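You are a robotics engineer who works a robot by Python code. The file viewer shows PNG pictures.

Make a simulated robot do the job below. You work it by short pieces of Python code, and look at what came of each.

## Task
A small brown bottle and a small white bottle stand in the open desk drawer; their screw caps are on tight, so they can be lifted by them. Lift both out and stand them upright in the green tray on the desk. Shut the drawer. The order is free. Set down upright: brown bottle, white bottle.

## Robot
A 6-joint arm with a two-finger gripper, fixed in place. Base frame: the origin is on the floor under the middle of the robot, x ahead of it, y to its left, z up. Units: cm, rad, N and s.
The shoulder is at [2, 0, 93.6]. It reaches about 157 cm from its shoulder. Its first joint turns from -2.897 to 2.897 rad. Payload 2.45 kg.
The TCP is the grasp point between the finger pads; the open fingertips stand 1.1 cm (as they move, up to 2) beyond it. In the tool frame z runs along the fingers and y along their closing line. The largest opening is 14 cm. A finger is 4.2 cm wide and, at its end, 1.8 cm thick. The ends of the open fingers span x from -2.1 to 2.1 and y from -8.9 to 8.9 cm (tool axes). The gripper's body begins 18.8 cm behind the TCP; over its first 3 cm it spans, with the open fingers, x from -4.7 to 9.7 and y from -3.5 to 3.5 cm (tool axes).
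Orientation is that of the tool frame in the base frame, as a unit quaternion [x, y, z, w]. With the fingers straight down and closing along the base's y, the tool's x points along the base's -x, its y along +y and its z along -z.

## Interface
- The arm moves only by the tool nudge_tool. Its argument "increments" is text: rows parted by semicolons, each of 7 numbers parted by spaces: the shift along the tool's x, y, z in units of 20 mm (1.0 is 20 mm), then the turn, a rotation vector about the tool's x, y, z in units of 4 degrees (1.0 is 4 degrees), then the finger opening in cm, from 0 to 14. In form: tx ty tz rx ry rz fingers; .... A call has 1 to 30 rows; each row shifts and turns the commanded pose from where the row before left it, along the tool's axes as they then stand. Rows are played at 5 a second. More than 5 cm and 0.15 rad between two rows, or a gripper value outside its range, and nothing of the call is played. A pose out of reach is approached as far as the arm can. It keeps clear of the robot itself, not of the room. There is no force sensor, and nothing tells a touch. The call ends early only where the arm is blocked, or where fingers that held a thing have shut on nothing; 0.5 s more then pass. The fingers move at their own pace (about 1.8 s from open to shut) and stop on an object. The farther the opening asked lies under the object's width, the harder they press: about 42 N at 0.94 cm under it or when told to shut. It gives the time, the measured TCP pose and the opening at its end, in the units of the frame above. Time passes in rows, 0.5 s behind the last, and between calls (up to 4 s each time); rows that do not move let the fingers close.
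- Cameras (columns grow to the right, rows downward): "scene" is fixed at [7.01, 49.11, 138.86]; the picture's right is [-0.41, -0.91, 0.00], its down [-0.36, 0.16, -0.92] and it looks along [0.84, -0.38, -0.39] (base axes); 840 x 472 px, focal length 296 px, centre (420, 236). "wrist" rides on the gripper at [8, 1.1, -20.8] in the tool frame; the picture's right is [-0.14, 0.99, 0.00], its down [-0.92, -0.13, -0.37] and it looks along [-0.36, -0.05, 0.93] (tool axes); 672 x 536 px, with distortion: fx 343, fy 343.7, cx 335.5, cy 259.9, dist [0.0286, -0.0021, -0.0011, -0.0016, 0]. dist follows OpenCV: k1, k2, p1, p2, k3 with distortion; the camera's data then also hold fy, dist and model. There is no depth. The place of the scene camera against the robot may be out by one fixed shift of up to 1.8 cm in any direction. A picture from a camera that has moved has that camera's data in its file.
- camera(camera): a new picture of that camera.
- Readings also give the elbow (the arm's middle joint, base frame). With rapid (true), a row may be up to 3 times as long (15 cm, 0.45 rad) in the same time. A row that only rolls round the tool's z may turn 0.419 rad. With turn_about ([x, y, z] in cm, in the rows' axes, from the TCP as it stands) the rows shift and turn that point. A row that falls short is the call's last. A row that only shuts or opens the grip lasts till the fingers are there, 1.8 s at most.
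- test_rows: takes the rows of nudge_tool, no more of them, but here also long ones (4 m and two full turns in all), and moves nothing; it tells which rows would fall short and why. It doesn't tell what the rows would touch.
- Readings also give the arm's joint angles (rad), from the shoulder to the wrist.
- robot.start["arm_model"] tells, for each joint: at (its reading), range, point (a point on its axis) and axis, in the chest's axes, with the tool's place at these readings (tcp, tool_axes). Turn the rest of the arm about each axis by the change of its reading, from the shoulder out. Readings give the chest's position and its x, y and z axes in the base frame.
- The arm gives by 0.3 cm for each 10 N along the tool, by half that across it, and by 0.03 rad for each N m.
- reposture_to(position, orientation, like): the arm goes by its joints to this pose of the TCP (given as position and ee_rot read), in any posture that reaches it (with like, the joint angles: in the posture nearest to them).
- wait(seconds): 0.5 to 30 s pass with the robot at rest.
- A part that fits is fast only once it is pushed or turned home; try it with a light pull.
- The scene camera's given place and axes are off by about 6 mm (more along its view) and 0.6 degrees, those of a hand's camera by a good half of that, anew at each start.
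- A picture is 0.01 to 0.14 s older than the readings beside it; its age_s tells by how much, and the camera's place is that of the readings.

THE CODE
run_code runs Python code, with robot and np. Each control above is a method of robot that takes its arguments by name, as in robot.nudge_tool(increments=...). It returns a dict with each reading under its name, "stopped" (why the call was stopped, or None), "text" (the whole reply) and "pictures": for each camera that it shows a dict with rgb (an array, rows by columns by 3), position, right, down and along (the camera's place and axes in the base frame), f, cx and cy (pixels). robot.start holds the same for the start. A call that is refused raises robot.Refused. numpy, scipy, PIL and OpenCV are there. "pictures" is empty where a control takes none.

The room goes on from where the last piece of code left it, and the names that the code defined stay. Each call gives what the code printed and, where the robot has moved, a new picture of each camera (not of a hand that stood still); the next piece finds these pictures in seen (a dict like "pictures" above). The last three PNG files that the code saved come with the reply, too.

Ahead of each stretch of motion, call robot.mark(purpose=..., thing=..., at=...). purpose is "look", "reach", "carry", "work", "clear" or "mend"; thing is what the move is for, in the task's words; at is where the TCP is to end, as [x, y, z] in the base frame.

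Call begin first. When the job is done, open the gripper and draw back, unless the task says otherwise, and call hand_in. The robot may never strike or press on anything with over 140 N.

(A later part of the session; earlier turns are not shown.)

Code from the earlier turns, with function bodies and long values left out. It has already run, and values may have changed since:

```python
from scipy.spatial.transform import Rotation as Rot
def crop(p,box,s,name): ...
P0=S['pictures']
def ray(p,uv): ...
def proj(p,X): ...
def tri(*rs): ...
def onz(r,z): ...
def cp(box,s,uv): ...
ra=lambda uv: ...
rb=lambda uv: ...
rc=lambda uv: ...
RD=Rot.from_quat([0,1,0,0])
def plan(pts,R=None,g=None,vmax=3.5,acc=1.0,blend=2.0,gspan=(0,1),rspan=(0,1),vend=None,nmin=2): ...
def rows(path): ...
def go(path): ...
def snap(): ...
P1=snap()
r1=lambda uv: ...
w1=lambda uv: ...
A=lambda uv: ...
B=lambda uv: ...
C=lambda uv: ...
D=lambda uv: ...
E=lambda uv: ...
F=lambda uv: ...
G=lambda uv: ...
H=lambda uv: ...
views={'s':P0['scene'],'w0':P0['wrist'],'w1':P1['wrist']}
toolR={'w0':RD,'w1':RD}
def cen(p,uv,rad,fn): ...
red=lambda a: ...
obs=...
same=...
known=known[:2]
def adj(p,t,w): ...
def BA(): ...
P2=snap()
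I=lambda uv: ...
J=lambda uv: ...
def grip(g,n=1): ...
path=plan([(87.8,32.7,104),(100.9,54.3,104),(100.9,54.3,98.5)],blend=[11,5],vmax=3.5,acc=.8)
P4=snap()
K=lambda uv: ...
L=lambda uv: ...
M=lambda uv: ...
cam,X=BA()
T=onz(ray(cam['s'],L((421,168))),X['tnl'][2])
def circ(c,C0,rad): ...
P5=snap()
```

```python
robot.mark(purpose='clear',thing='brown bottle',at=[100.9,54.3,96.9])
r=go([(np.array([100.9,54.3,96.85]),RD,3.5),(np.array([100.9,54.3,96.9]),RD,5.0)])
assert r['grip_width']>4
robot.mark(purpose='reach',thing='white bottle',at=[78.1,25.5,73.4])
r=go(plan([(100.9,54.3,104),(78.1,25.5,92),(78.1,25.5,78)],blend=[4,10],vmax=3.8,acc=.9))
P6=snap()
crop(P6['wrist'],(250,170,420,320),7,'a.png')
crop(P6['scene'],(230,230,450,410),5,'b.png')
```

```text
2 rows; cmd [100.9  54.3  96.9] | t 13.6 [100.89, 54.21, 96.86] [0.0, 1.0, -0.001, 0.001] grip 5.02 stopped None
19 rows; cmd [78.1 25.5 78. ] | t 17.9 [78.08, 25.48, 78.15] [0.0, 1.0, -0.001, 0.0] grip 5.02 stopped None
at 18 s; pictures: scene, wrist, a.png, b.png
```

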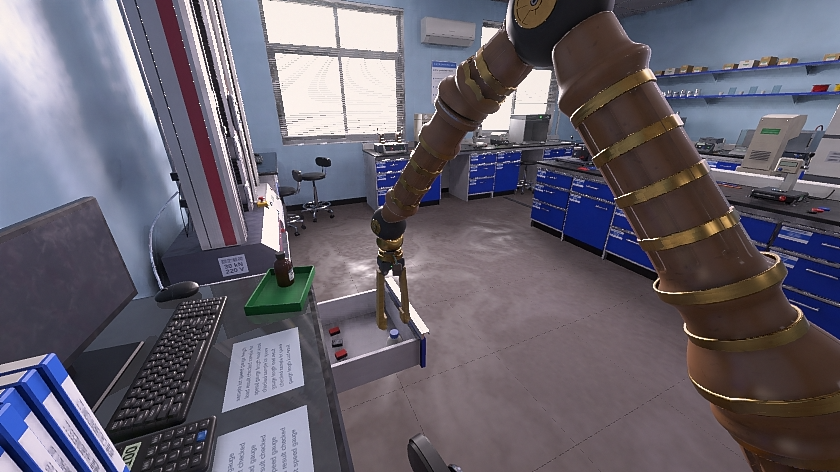

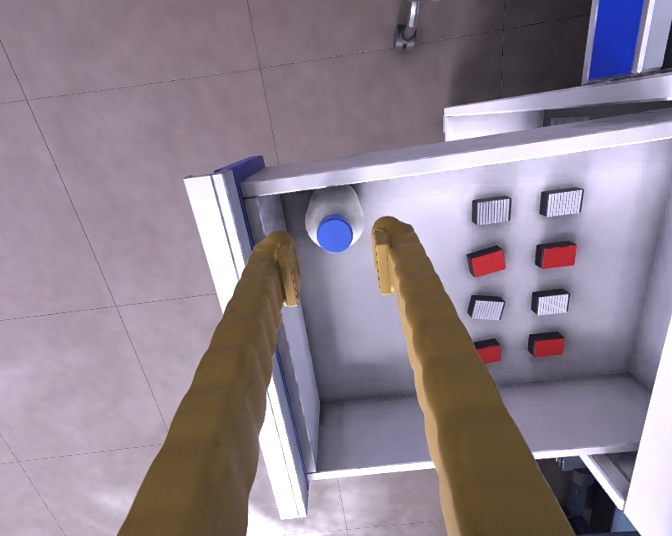

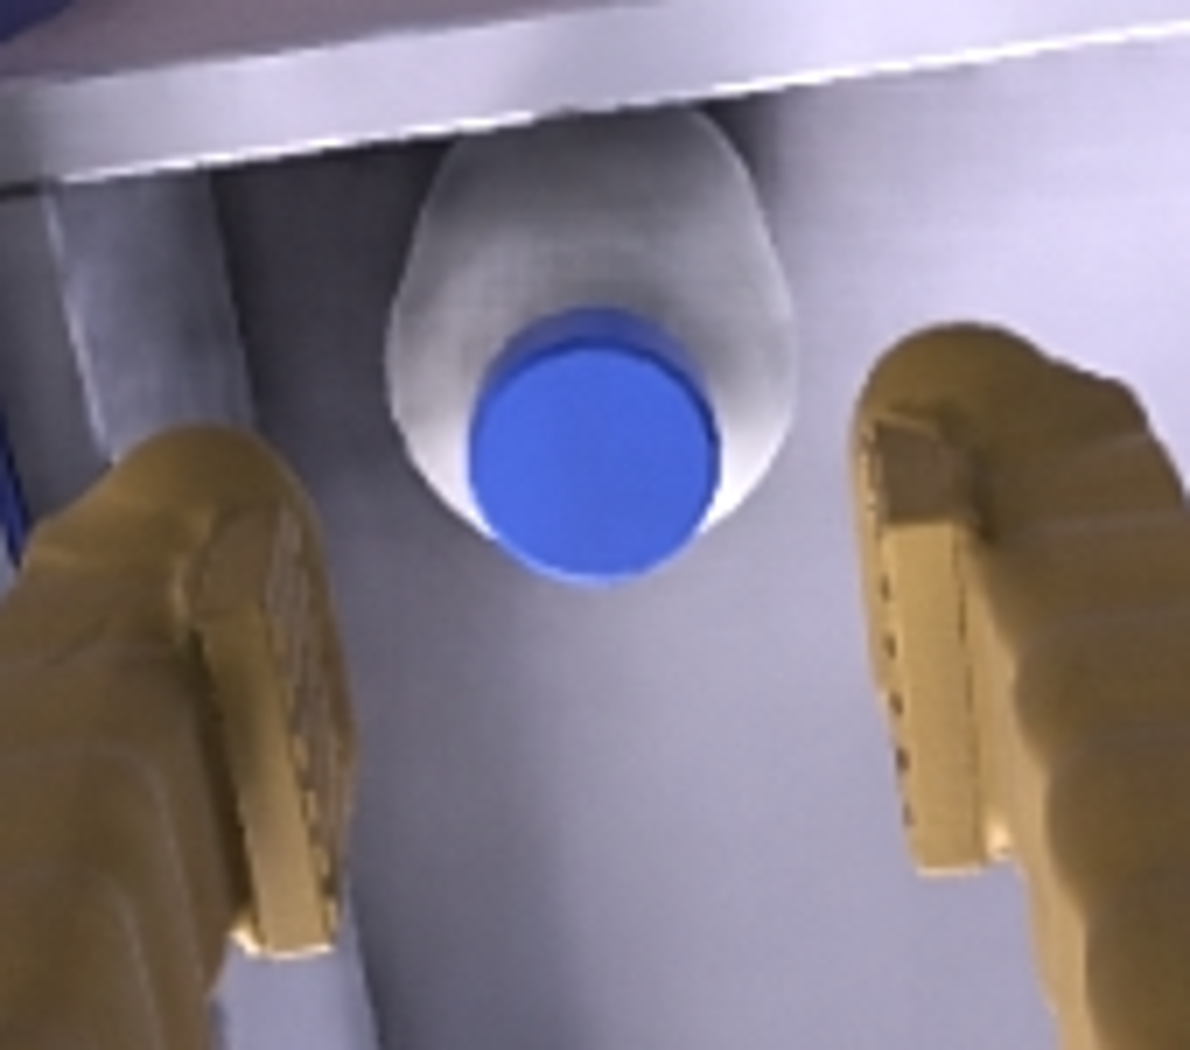

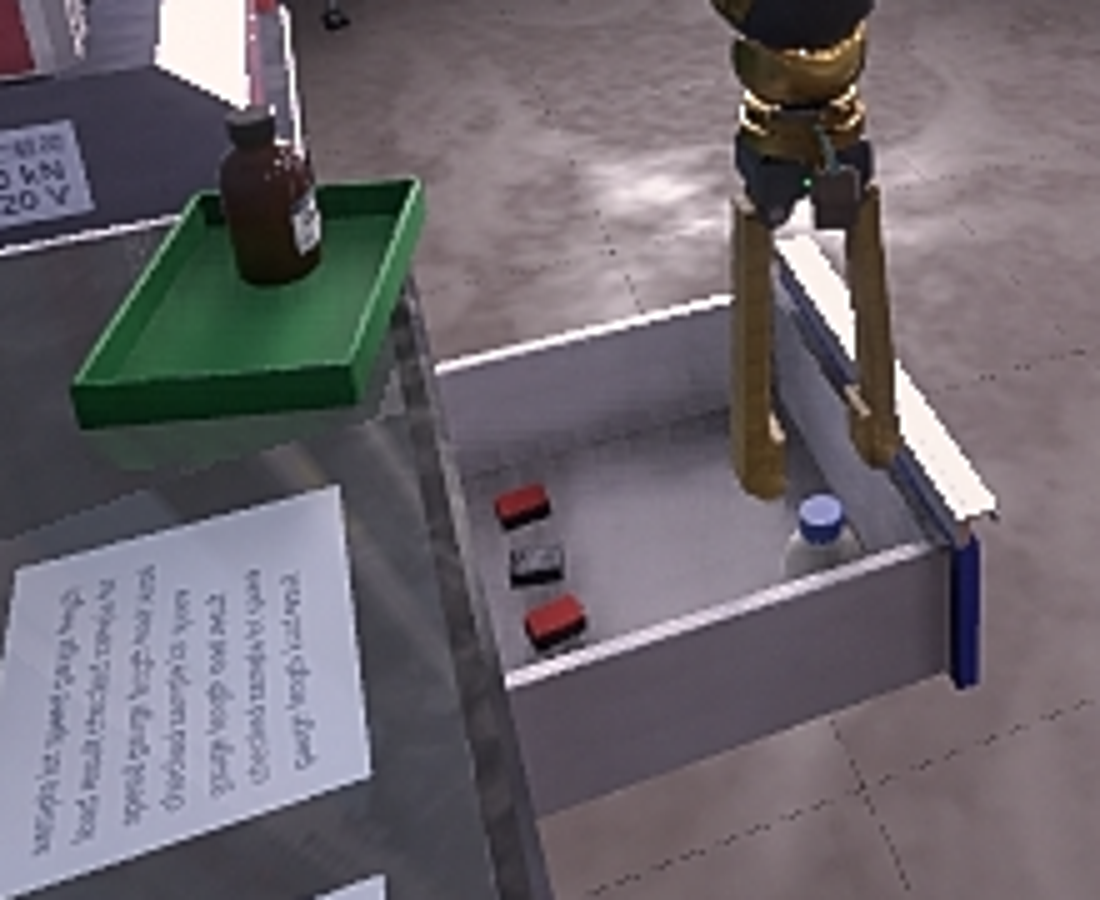

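```python
views['w6']=P6['wrist'];toolR['w6']=RD
obs['white']['w6']=cp((250,170),7,(595,462))
obs['fno']['w6']=(184,179);obs['ffo']['w6']=(281,520)
cam,X=BA()
assert np.linalg.norm(X['white']-[78.15,25.4,73.37])<.3
robot.mark(purpose='reach',thing='white bottle',at=[78.1,25.47,73.35])
r=go(plan([(78.1,25.47,73.35)],vmax=1.8,acc=.6))
r=grip(1.5,2)
P7=snap()
crop(P7['wrist'],(250,180,420,330),7,'a.png')
crop(P7['scene'],(360,290,440,380),11,'b.png')
crop(P6['wrist'],(420,0,672,180),5,'c.png')
```

```text
cost 10.57009787347773 cam [-0.304 -0.051 -0.289 -0.003  0.002 -0.009 -0.008 -0.207 -0.008 -0.003
  0.001 -0.001]
brown [87.85 32.51 73.28] [0.25 0.15 0.29]
white [78.14 25.34 73.31] [0.23 0.15 0.21]
fno [72.31 15.79 74.89] [0.23 0.16 0.2 ]
fni [72.3  18.46 74.87] [0.24 0.16 0.2 ]
ffo [107.8   15.68  74.88] [0.29 0.18 0.2 ]
ffi [107.92  18.26  74.88] [0.3  0.19 0.21]
rednear [86.81 41.45 63.34] [0.25 0.16 0.26]
redfar [99.22 41.49 63.34] [0.3  0.18 0.26]
red2 [87.07 49.06 63.34] [0.25 0.18 0.26]
red2f [99.07 49.02 63.34] [0.28 0.18 0.26]
floorfar [105.15  19.68  62.06] [0.42 0.22 0.46]
tnl [88.48 65.13 88.13] [0.25 0.15 0.18]
tfr [105.18  44.73  88.16] [0.25 0.15 0.17]
pap1 [78.17 52.4  84.67] [0.25 0.15 0.21]
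pap2 [78.25 67.45 84.67] [0.26 0.17 0.21]
pap3 [58.19 52.4  84.64] [0.24 0.17 0.21]
floornear [74.64 19.73 62.06] [0.25 0.23 0.46]
sidetop [73.44 18.55 71.78] [0.25 0.26 0.4 ]
tnr [84.23 50.78 88.13] [0.24 0.15 0.18]
6 rows; cmd [78.1  25.47 73.35] | t 19.5 [78.14, 25.58, 73.46] [0.0, 1.0, -0.001, 0.0] grip 5.02 stopped None
2 rows; cmd [78.1  25.47 73.35] | t 20.9 [78.23, 25.59, 73.34] [0.0, 1.0, 0.0, 0.0] grip 2.83 stopped None
at 21 s; pictures: scene, wrist, a.png, b.png, c.png
```

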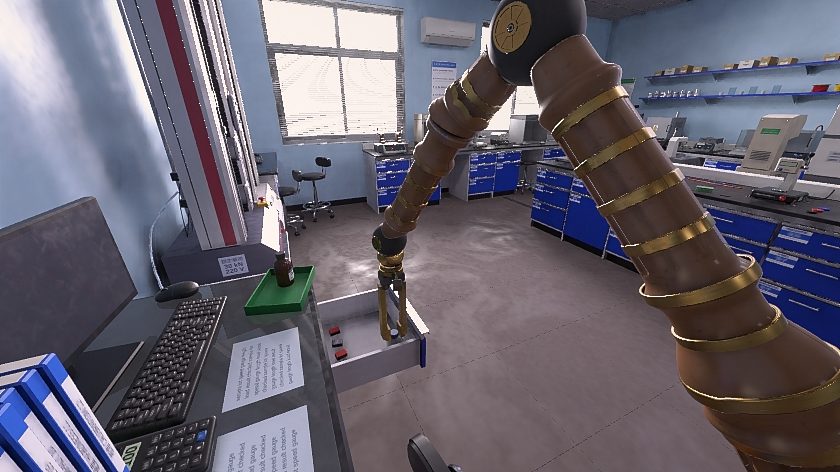

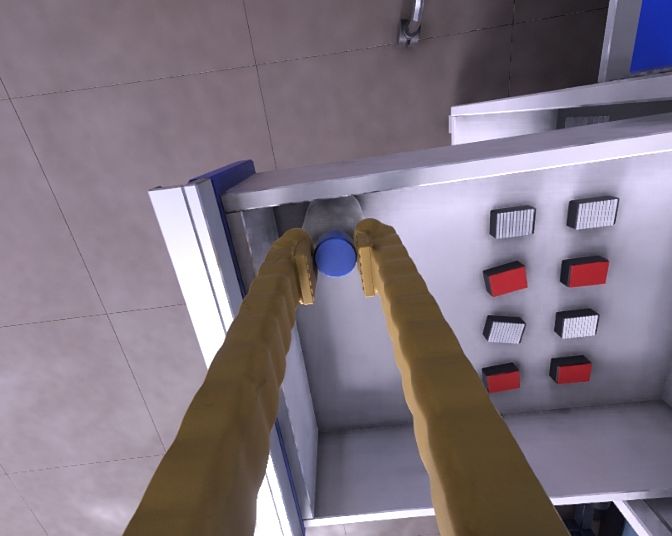

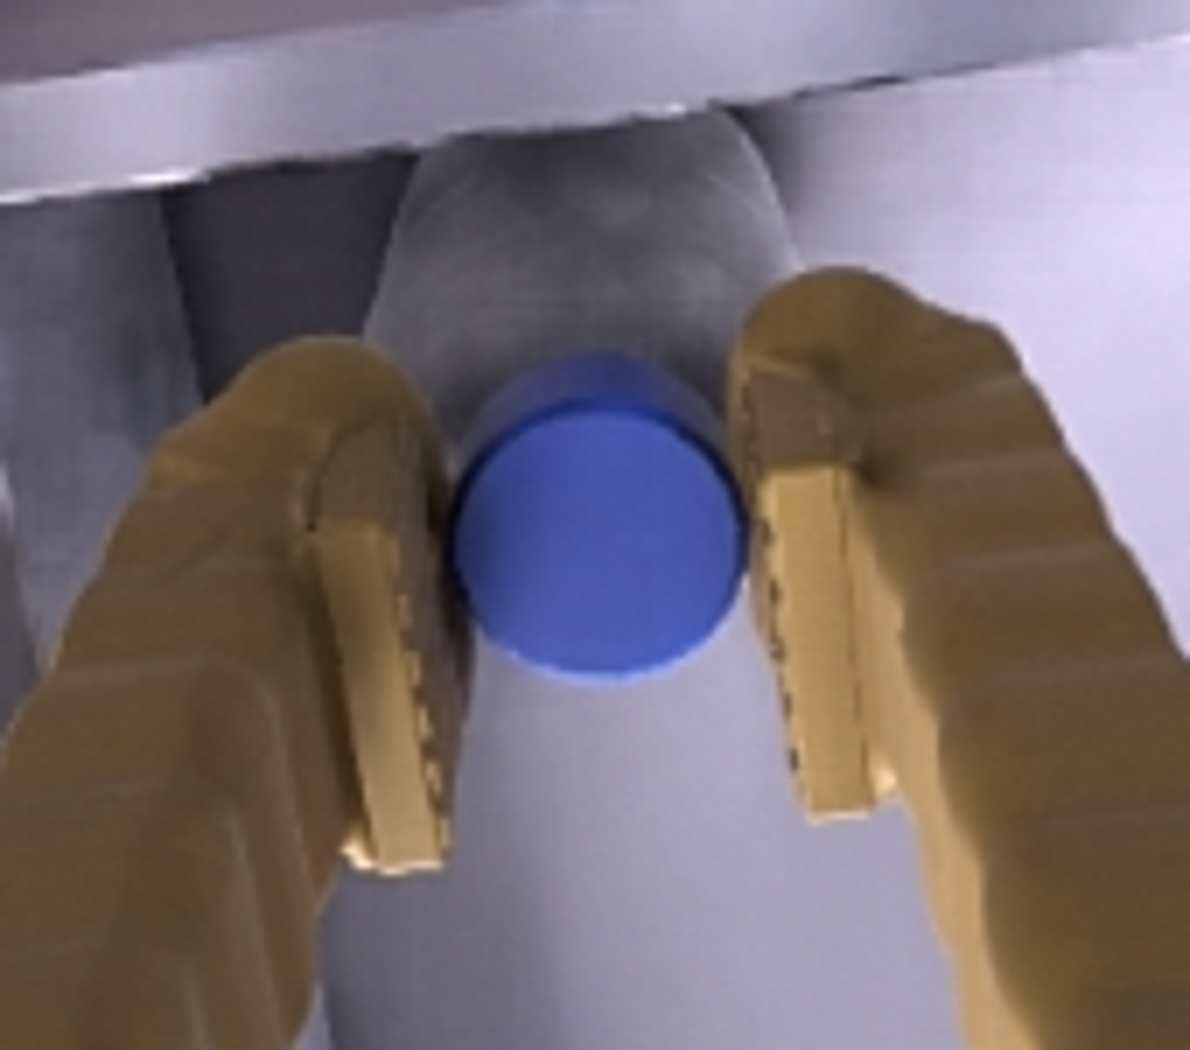

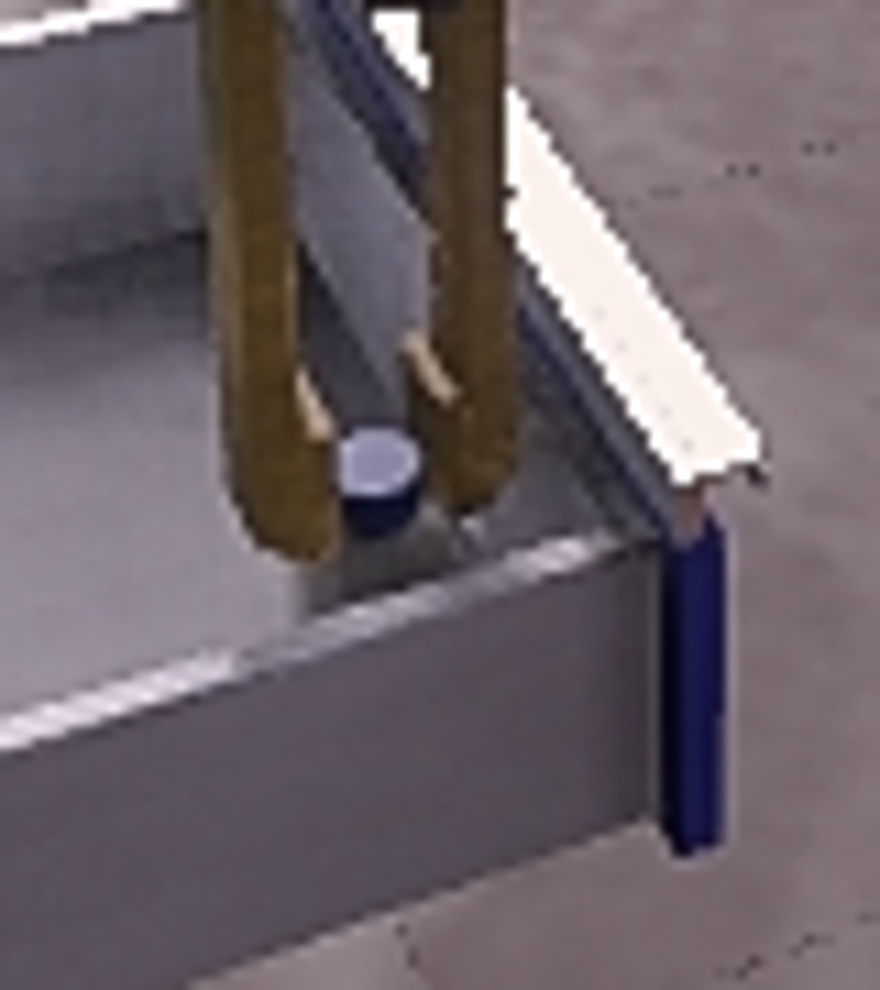

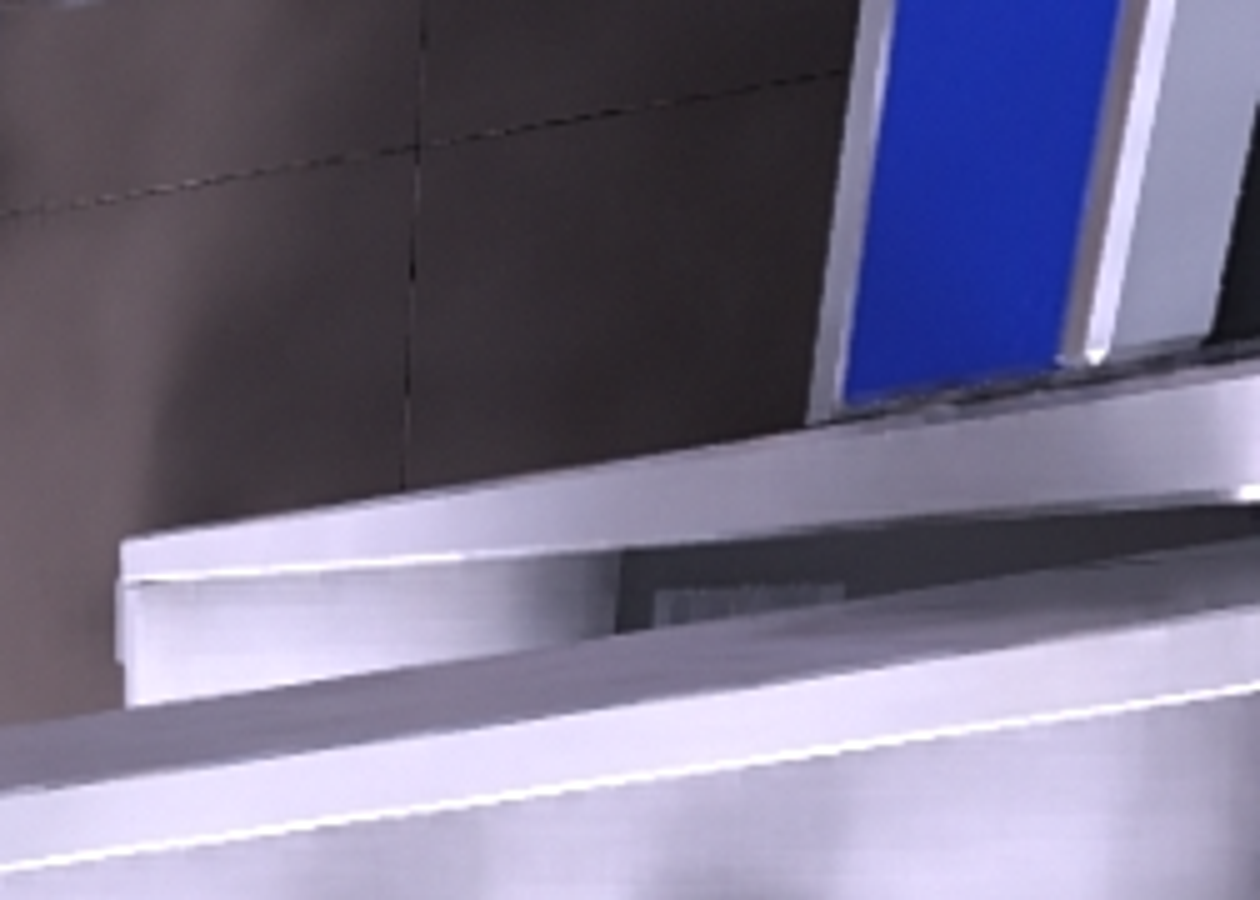

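```python
path=plan([(78.2,25.5,104),(92.4,56.4,104),(92.4,56.4,97.3)],blend=[15,5],vmax=3.5,acc=.7)
path=path[:-1]+[(np.array([92.4,56.4,z]),RD,1.5) for z in (97.15,96.9)]
print(np.array([p for p,_,_ in path]).round(1)[-10:])
print(robot.test_rows(increments=rows(path))['text'])
robot.mark(purpose='carry',thing='white bottle',at=[92.4,56.4,96.9])
r=go(path)
P8=snap()
print(P8['wrist']['position'],P7['wrist']['position'])
crop(P8['wrist'],(250,180,420,330),7,'a.png')
crop(P8['scene'],(235,220,325,325),10,'b.png')
```

```text
[[ 86.7  44.1 104. ]
 [ 88.2  47.2 104. ]
 [ 89.6  50.3 104. ]
 [ 91.   53.3 103.8]
 [ 92.   55.6 102.4]
 [ 92.4  56.3 100.2]
 [ 92.4  56.4  98.6]
 [ 92.4  56.4  97.6]
 [ 92.4  56.4  97.2]
 [ 92.4  56.4  96.9]]
every row is in reach
25 rows; cmd [92.4 56.4 96.9] | t 26.3 [92.41, 56.22, 97.25] [0.0, 1.0, 0.0, 0.0] grip 2.83 stopped None
[ 84.28  57.35 117.88] [70.11 26.74 94.04]
at 26 s; pictures: scene, wrist, a.png, b.png
```

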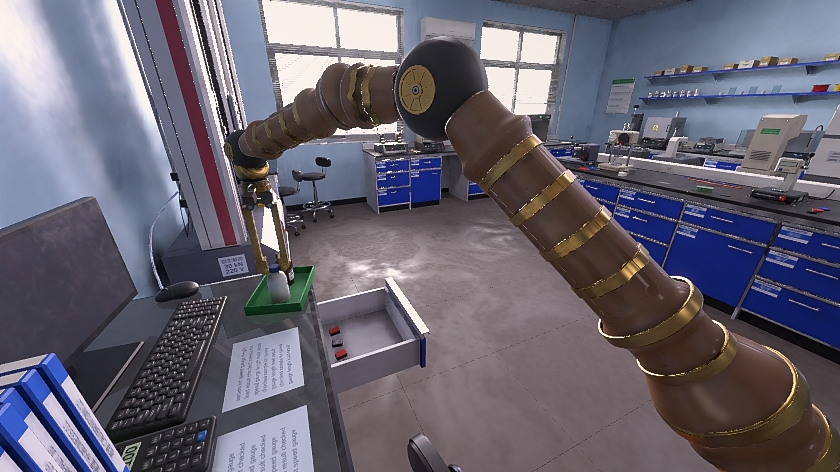

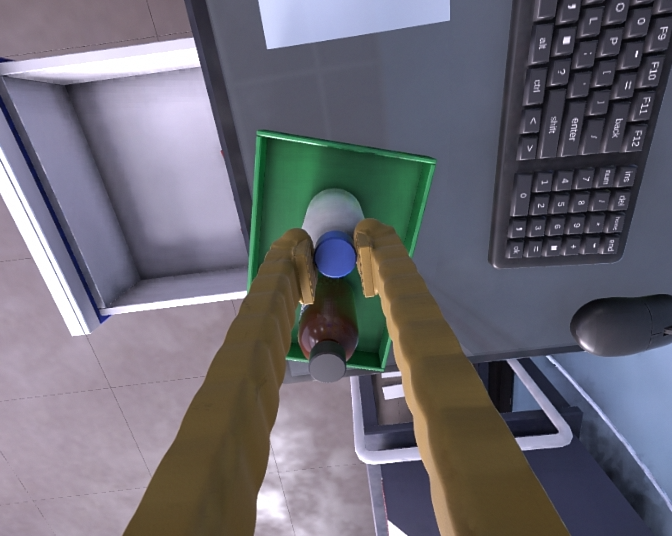

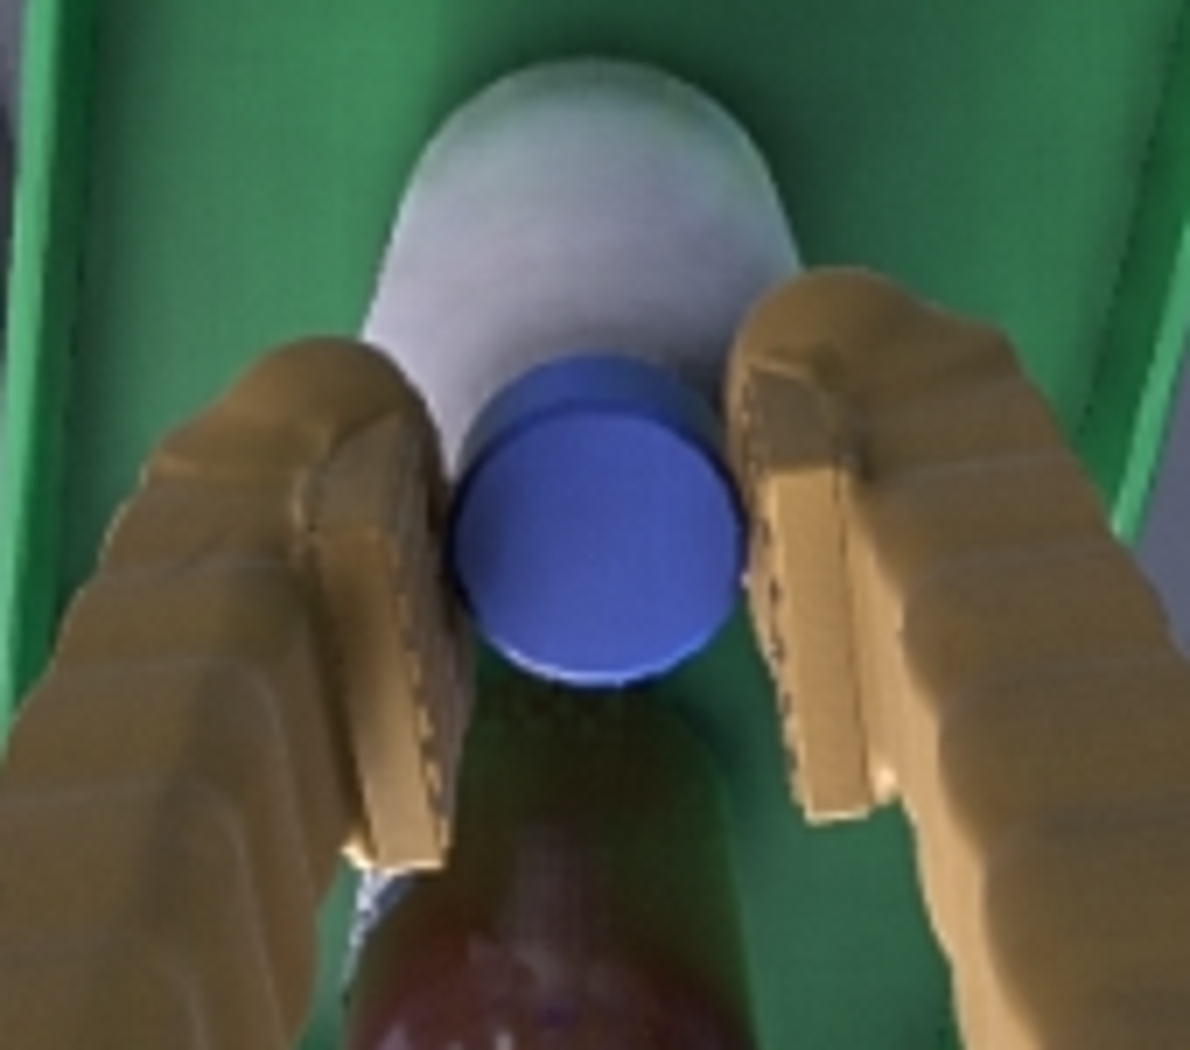

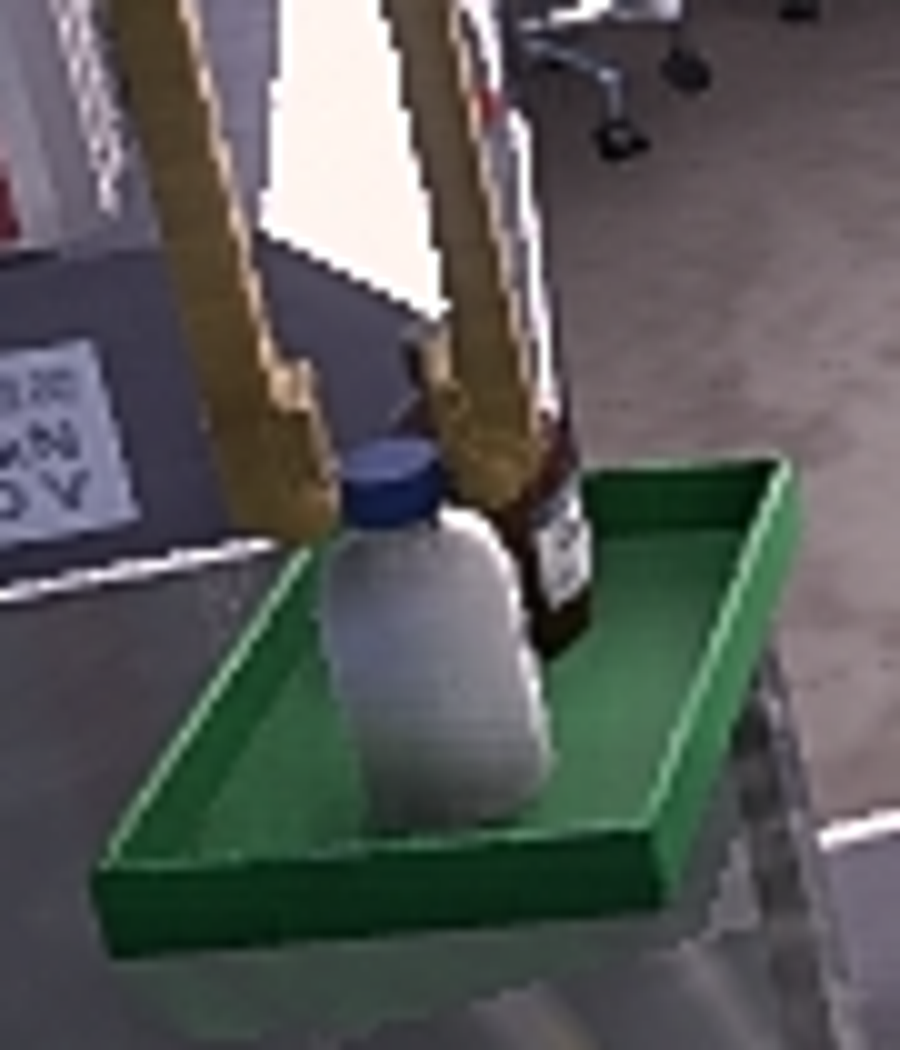

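```python
def ony(r,y):
    o,d=r;return (o+d*(y-o[1])/d[1]).round(2)
def onx(r,x):
    o,d=r;return (o+d*(x-o[0])/d[0]).round(2)
def wc(p,R=RD): return adj(p,R.apply([-.008,-.207,-.008]),R.apply([-.003,.001,-.001]))
N=lambda uv:cp((360,290),11,uv);O=lambda uv:cp((420,0),5,uv)
for nm,uv in[('lip bottom',(768,485)),('blue top outer',(722,530)),('blue bottom outer',(720,850)),('blue bottom inner',(675,858))]:
    print(nm,onx(ray(cam['s'],N(uv)),72.3))
c7=wc(P7['wrist']);c8=wc(P8['wrist'])
print('cab foot',tri(ray(cam['w6'],O((121,541))),ray(cam['w0'],B((677,30))),ray(c7,(451.5,106))),onz(ray(cam['w6'],O((121,541))),0))
for y in (47,48,49):
    print(y,[ony(ray(cam['w6'],O(uv)),y) for uv in[(846,405),(1060,360),(1105,350),(1212,340)]])
print('neigh blue bottom corner',tri(ray(cam['w6'],O((846,405))),ray(cam['w0'],B((810,27))),ray(c7,(630,73))))
print('desk edge',[onz(ray(c8,uv),85) for uv in[(186,0),(247,285)]],[onz(ray(cam['w0'],B(uv)),85) for uv in[(878,50),(888,400)]])
crop(P1['wrist'],(480,0,672,260),4,'a.png')
crop(P0['wrist'],(380,60,480,170),9,'b.png')
crop(P2['wrist'],(500,300,672,536),4,'c.png')
```

```text
lip bottom [72.3  15.54 73.66]
blue top outer [72.3  16.98 72.56]
blue bottom outer [72.3  16.9  60.26]
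blue bottom inner [72.3  18.39 60.6 ]
cab foot (array([70.35, 50.15, 17.97]), [0.12, 0.11, 0.15]) [70.42 55.27  0.  ]
47 [array([69.91, 47.  , 67.56]), array([69.81, 47.  , 71.76]), array([69.79, 47.  , 72.49]), array([69.9, 47. , 74.1])]
48 [array([69.89, 48.  , 66.04]), array([69.8 , 48.  , 70.45]), array([69.77, 48.  , 71.21]), array([69.89, 48.  , 72.9 ])]
49 [array([69.88, 49.  , 64.52]), array([69.78, 49.  , 69.13]), array([69.76, 49.  , 69.93]), array([69.87, 49.  , 71.7 ])]
neigh blue bottom corner (array([69.86, 49.9 , 63.16]), [0.02, 0.01, 0.01])
desk edge [array([74.06, 46.94, 85.  ]), array([98.71, 45.83, 85.  ])] [array([70.  , 46.98, 85.  ]), array([82.14, 47.09, 85.  ])]
at 26 s; pictures: a.png, b.png, c.png
```

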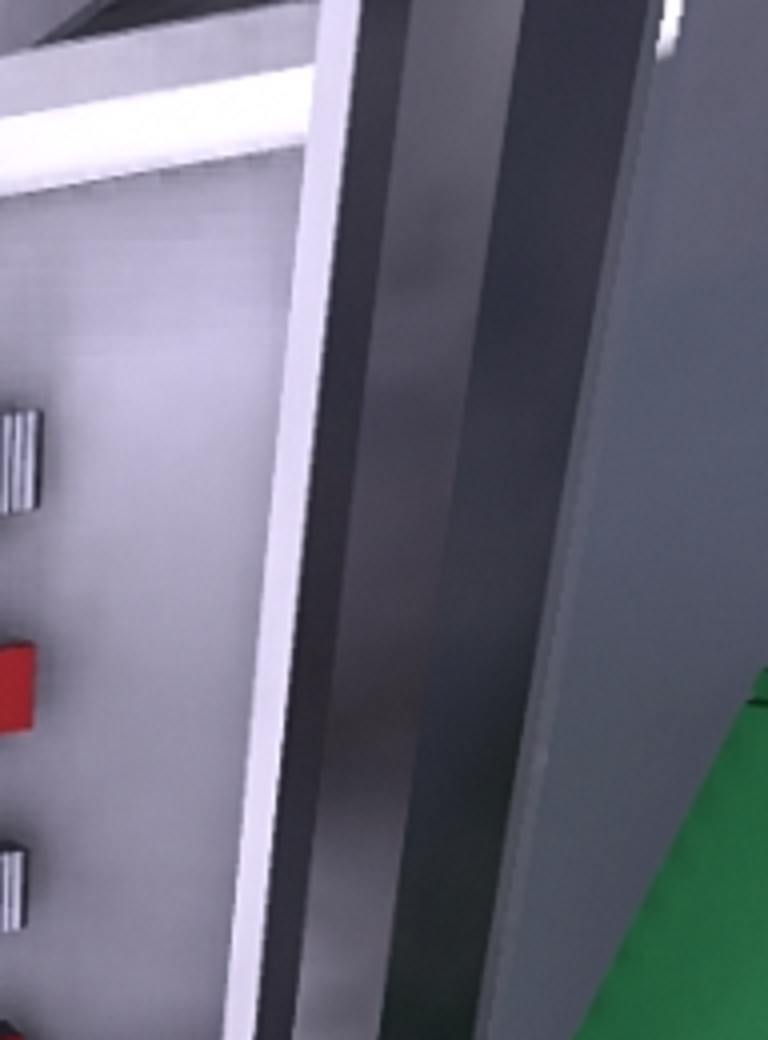

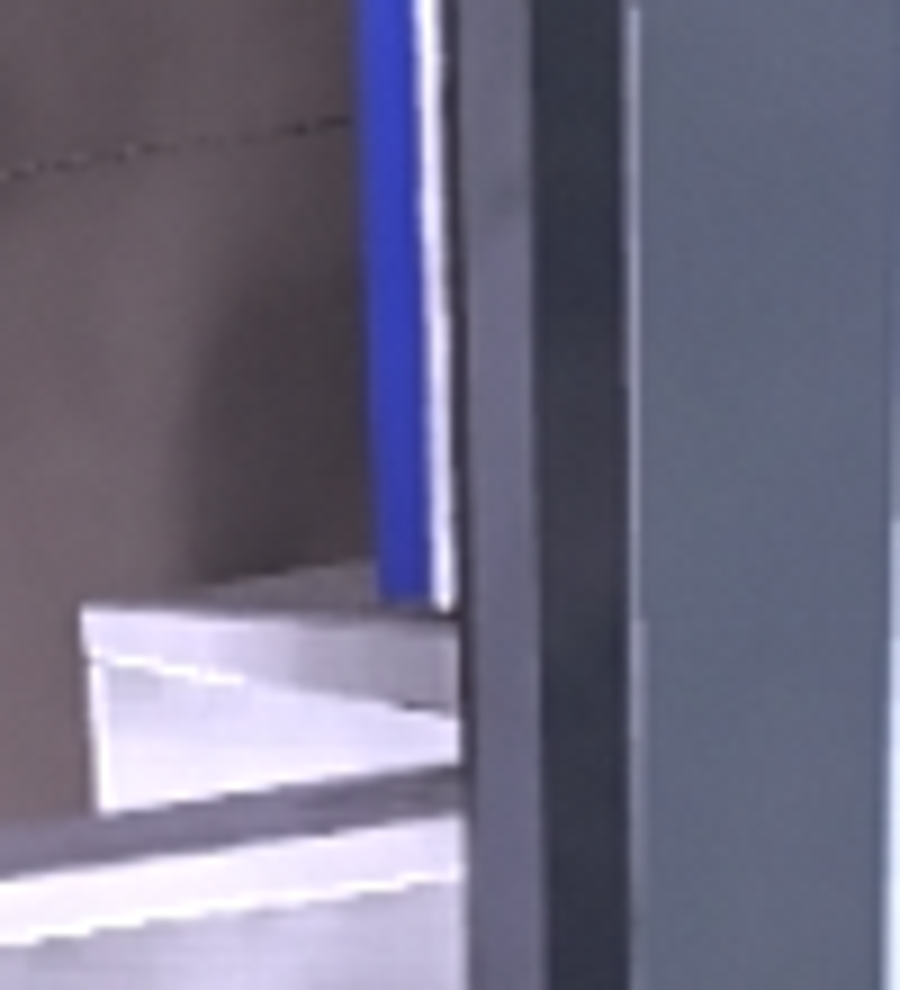

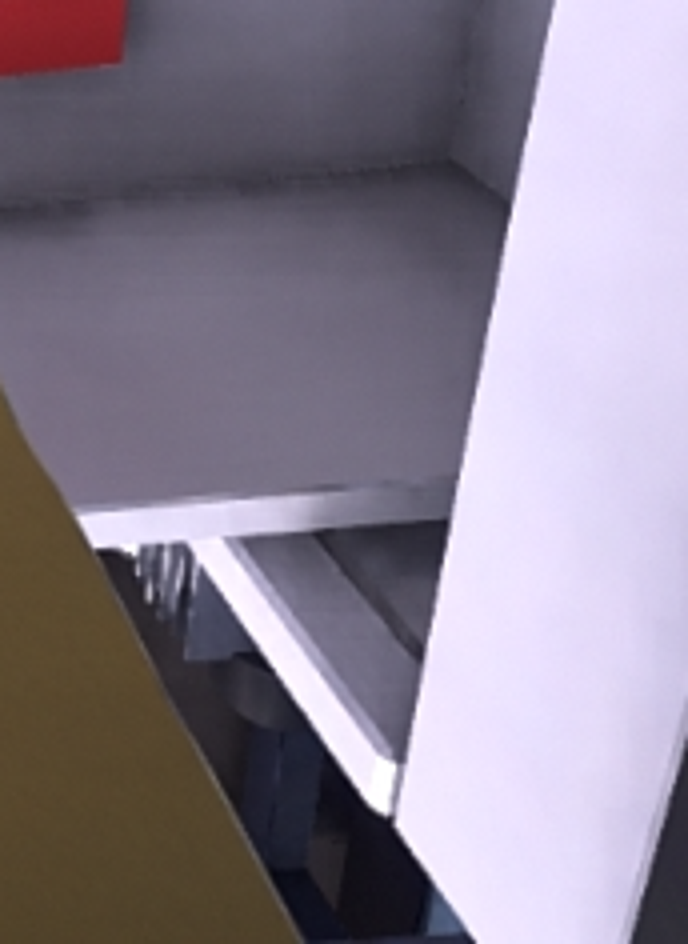

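```python
robot.mark(purpose='clear',thing='white bottle',at=[92.4,56.4,97.2])
r=go([(np.array([92.4,56.4,97.15]),RD,3.5),(np.array([92.4,56.4,97.2]),RD,5.0)])
assert r['grip_width']>4
RT=Rot.from_rotvec([np.radians(40),0,0])*RD
print(RT.apply([0,0,1]))
path=plan([(92.4,56.4,104.5),(90,7.5,86),(90,9.5,72),(90,12.5,68.5)],R=RT,g=0,blend=[4,9,3],vmax=3.8,acc=.9,gspan=(.3,.55),rspan=(.22,.85))
print(np.array([[*p,g] for p,_,g in path]).round(1))
t=robot.test_rows(increments=rows(path+[(np.array([90,30,68.5]),RT,0),(np.array([90,48,68.5]),RT,0)]))['text'];print(t)
assert 'every row is in reach' in t
robot.mark(purpose='reach',thing='drawer',at=[90,12.5,68.5])
r=go(path);print(r['joint angles'],r['elbow'])
P9=snap()
crop(P9['scene'],(230,220,520,410),4,'a.png')
```

```text
2 rows; cmd [92.4 56.4 97.2] | t 27.4 [92.37, 56.33, 97.07] [0.0, 1.0, -0.001, 0.001] grip 5.01 stopped None
[ 0.          0.64278761 -0.76604444]
[[ 92.4  56.4  97.6   5. ]
 [ 92.4  56.4  98.9   5. ]
 [ 92.4  56.4 101.1   5. ]
 [ 92.3  54.8 103.4   5. ]
 [ 92.1  51.2 102.5   5. ]
 [ 92.   47.7 101.2   5. ]
 [ 91.8  44.2  99.9   5. ]
 [ 91.6  40.7  98.6   4.3]
 [ 91.5  37.2  97.2   3.5]
 [ 91.3  33.7  95.9   2.7]
 [ 91.1  30.2  94.6   1.8]
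 [ 90.9  26.7  93.3   1. ]
 [ 90.8  23.2  91.9   0.2]
 [ 90.6  19.7  90.6   0. ]
 [ 90.4  16.2  89.3   0. ]
 [ 90.3  12.9  87.7   0. ]
 [ 90.1  10.   85.3   0. ]
 [ 90.    8.5  81.9   0. ]
 [ 90.    8.6  78.2   0. ]
 [ 90.    9.2  74.5   0. ]
 [ 90.   10.1  71.6   0. ]
 [ 90.   11.4  69.8   0. ]
 [ 90.   12.2  68.8   0. ]
 [ 90.   12.5  68.5   0. ]]
every row is in reach
24 rows; cmd [90.  12.5 68.5] | t 32.7 [89.97, 12.5, 68.39] [-0.002, 0.94, 0.341, 0.001] grip 0.01 stopped None
[0.091, 0.834, 0.0, 1.747, 0.949, 0.904, -0.834] [57.08, -5.02, 137.06]
at 33 s; pictures: scene, wrist, a.png
```

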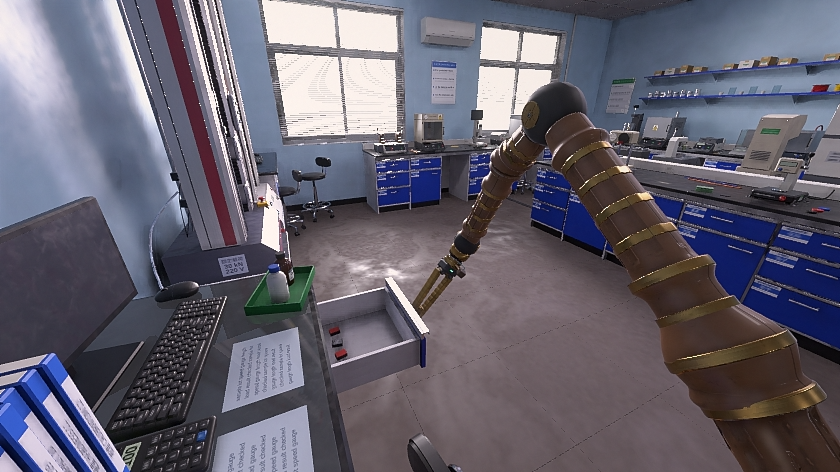

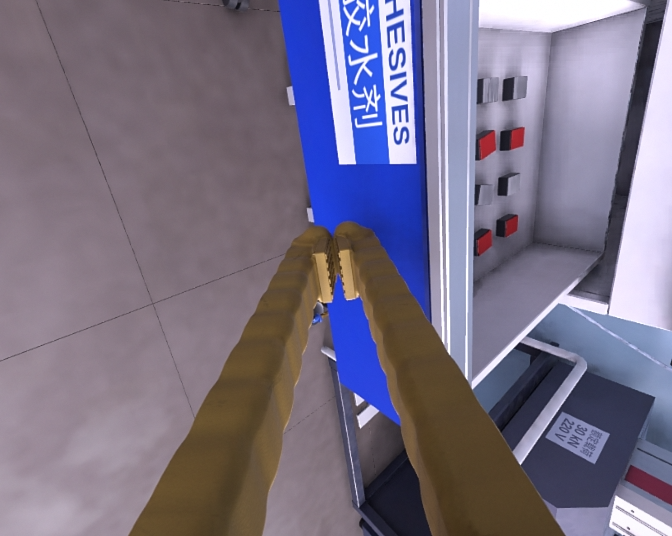

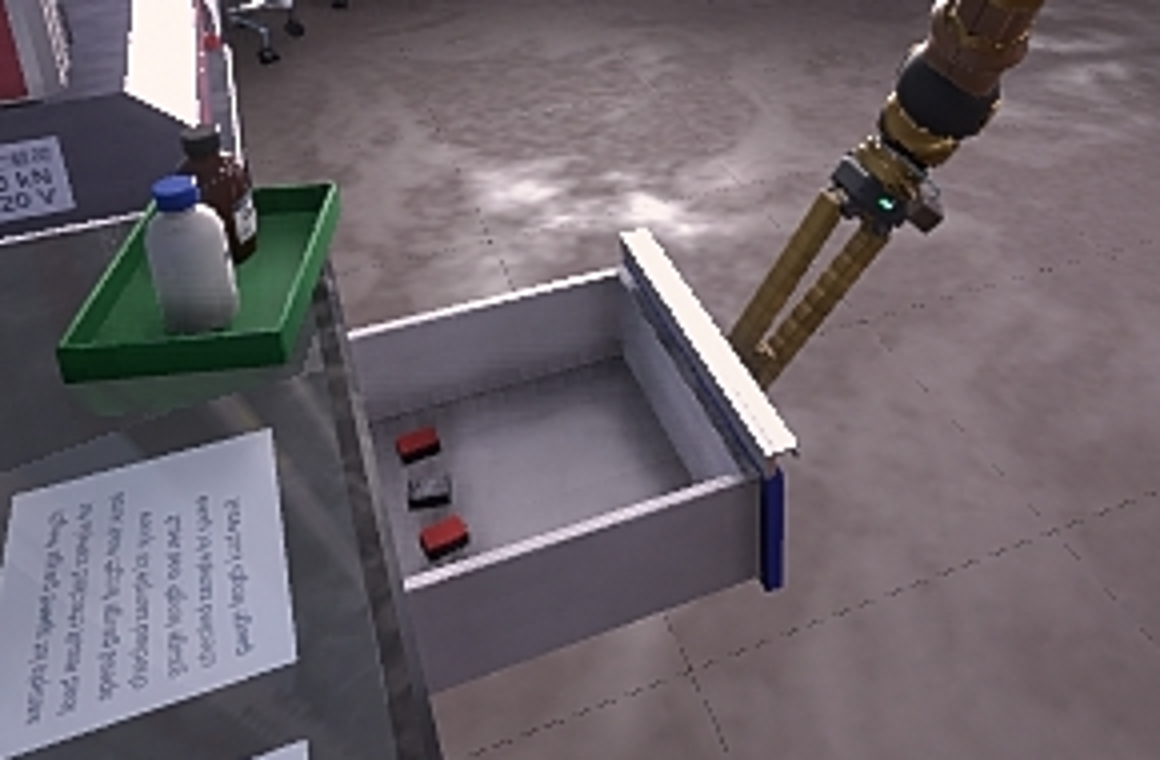

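```python
robot.mark(purpose='work',thing='drawer',at=[90,47.7,68.5])
r=go(plan([(90,45.5,68.5)],vmax=2.0,acc=.28))
P10=snap()
crop(P10['scene'],(230,220,450,410),5,'a.png')
crop(P10['wrist'],(250,0,672,536),2,'b.png')
crop(P9['wrist'],(250,0,672,536),2,'c.png')
```

```text
24 rows; cmd [90.  45.5 68.5] | t 37.8 [89.98, 45.4, 68.23] [-0.002, 0.94, 0.341, 0.002] grip 0.01 stopped None
at 38 s; pictures: scene, wrist, a.png, b.png, c.png
```

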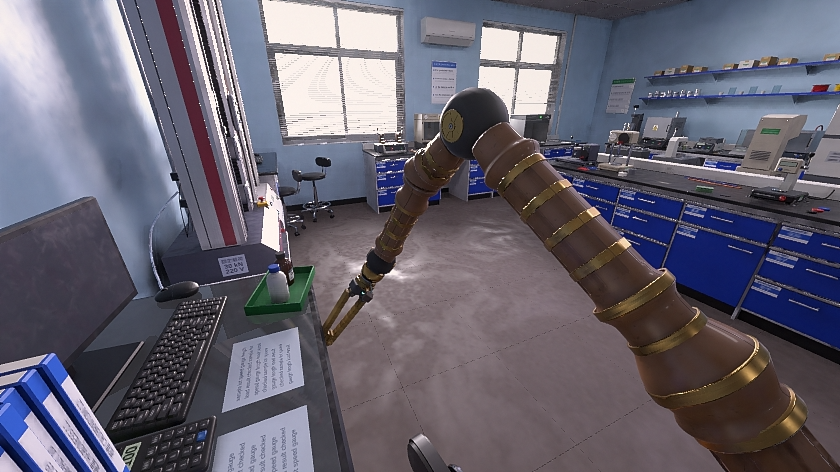

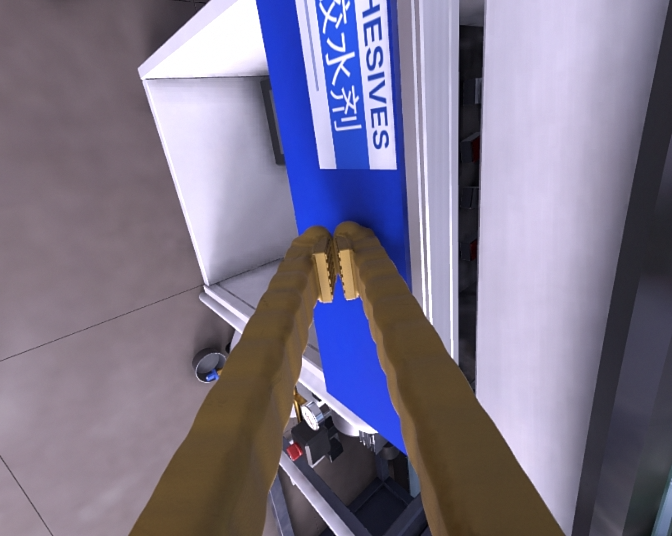

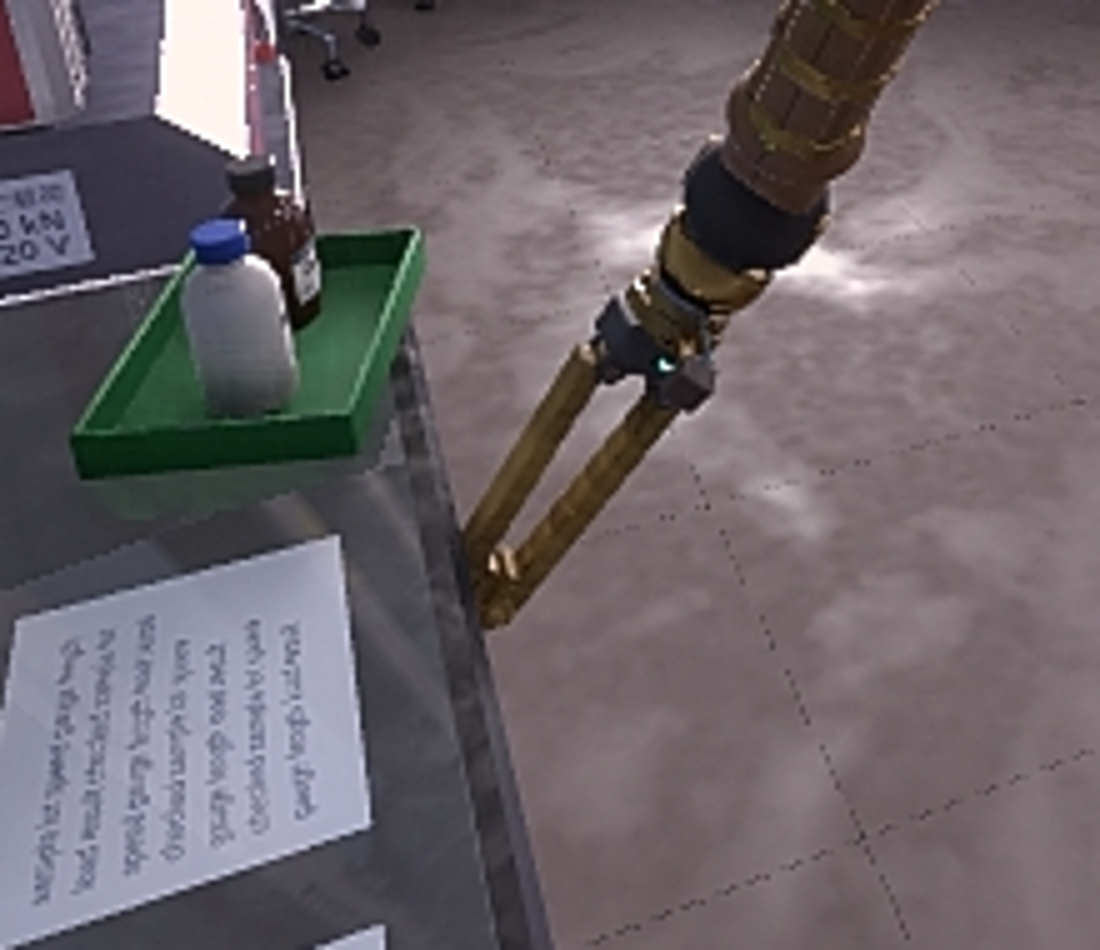

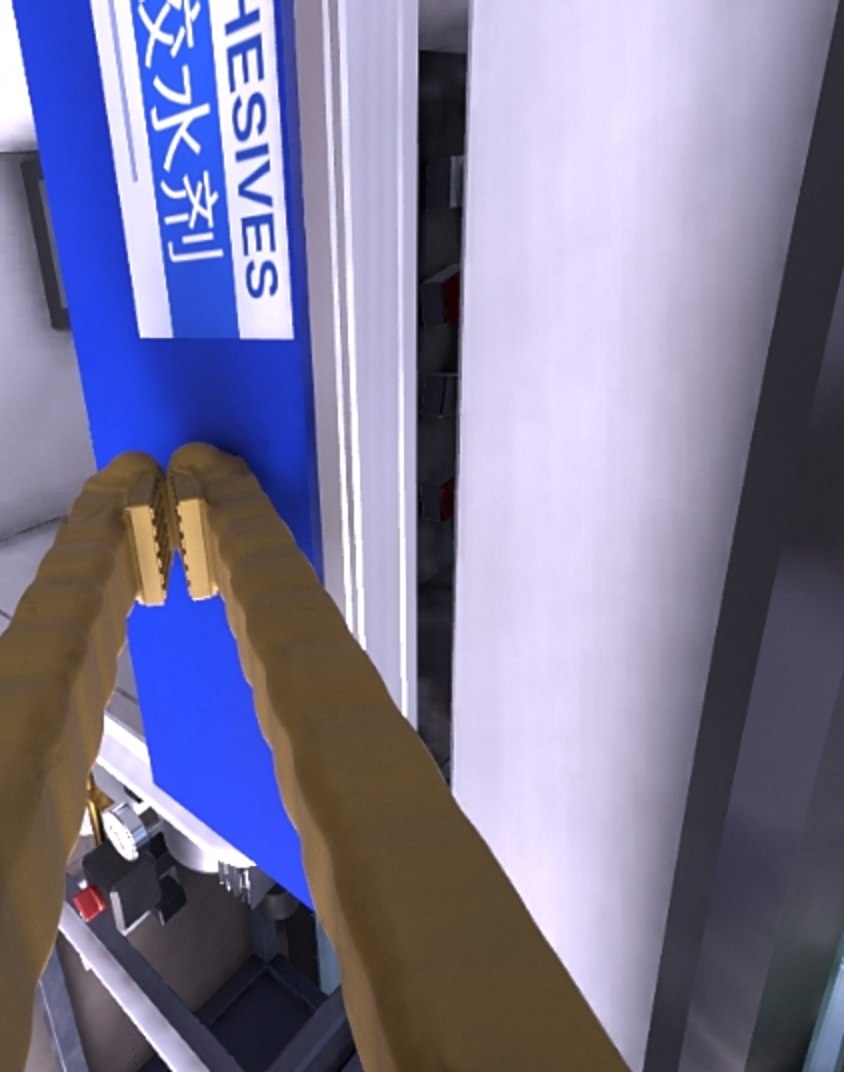

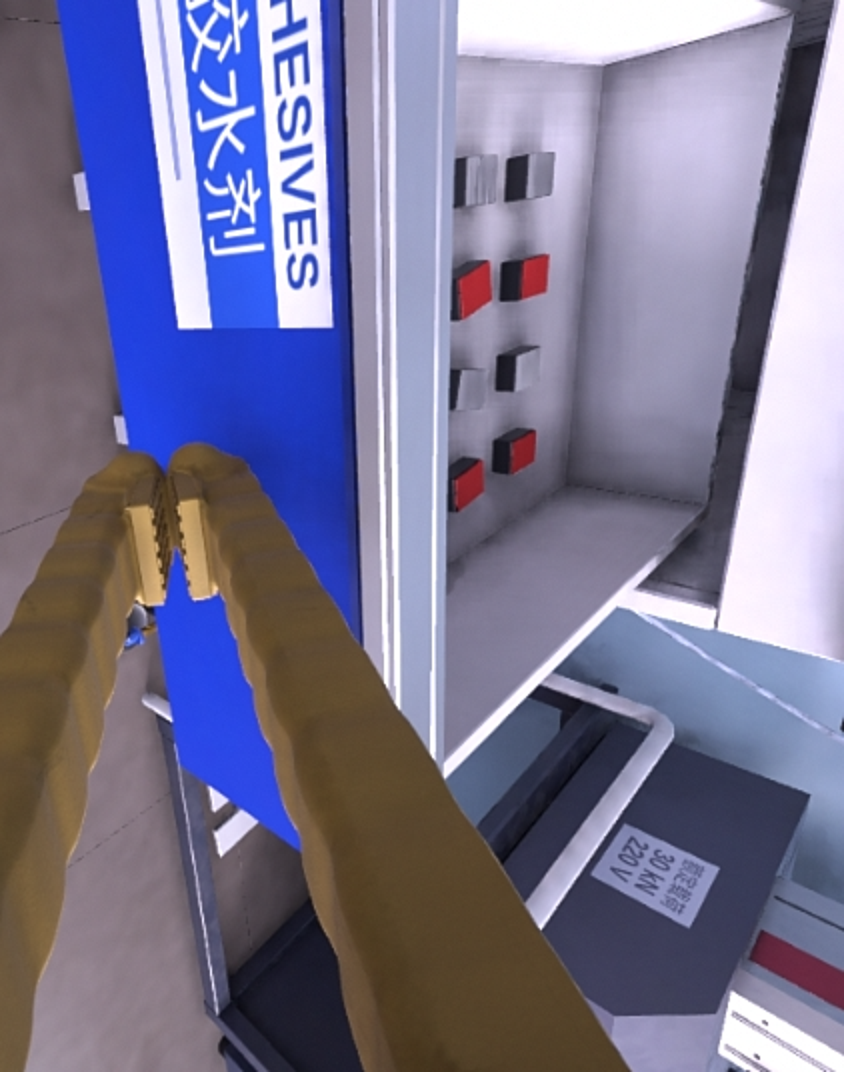

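```python
Q=lambda uv:cp((250,0),2,uv)
c9=wc(P9['wrist'],RT);c10=wc(P10['wrist'],RT)
ey=np.array([0,1.,0])
for a,b in[((333,328),(293,340)),((178,328),(139,337)),((178,762),(154,783))]:
    p=ony(ray(c9,Q(a)),16.95);print(p,tri((p,ey),ray(c10,Q(b))))
print('lip back edge',onz(ray(c9,Q((452,300))),74.88),onz(ray(c10,Q((418,300))),74.88))
# lower edge of the cabinet rail (a line along x): intersect in the y-z plane
def yz(*rs):
    o=[]
    for p,d in rs:
        p=p.copy();d=d.copy();p[0]=0;d[0]=0;o.append((p,d/np.linalg.norm(d)))
    return tri(*o)
print('rail edge',yz(ray(c9,Q((777,300))),ray(c10,Q((461,300))),ray(cam['w1'],cp((480,0),4,(275,500))),ray(cam['w2'],cp((500,300),4,(492,300)))))
```

```text
[84.88 16.95 71.69] (array([84.83, 47.89, 71.68]), [0.05, 0.05])
[84.83 16.95 64.57] (array([84.78, 47.86, 64.56]), [0.05, 0.05])
[107.85  16.95  59.97] (array([107.88,  47.93,  60.  ]), [0.04, 0.04])
lip back edge [84.36 17.9  74.88] [83.99 48.94 74.88]
rail edge (array([ 0.  , 50.25, 75.31]), [0.02, 0.02, 0.02, 0.01])
at 38 s; pictures: none, as the robot has not moved
```

```python
robot.mark(purpose='work',thing='drawer',at=[90,48.1,68.5])
r=go(plan([(90,48.1,68.5)],vmax=.7,acc=.3))
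P11=snap();print(P11['wrist']['position'],P10['wrist']['position'])
crop(P11['wrist'],(250,0,672,536),2,'b.png')
```

```text
7 rows; cmd [90.  48.1 68.5] | t 39.3 [89.97, 47.52, 68.48] [-0.002, 0.94, 0.341, 0.001] grip 0.01 stopped None
[82.01 34.98 85.02] [81.92 32.97 84.98]
at 39 s; pictures: scene, wrist, b.png
```

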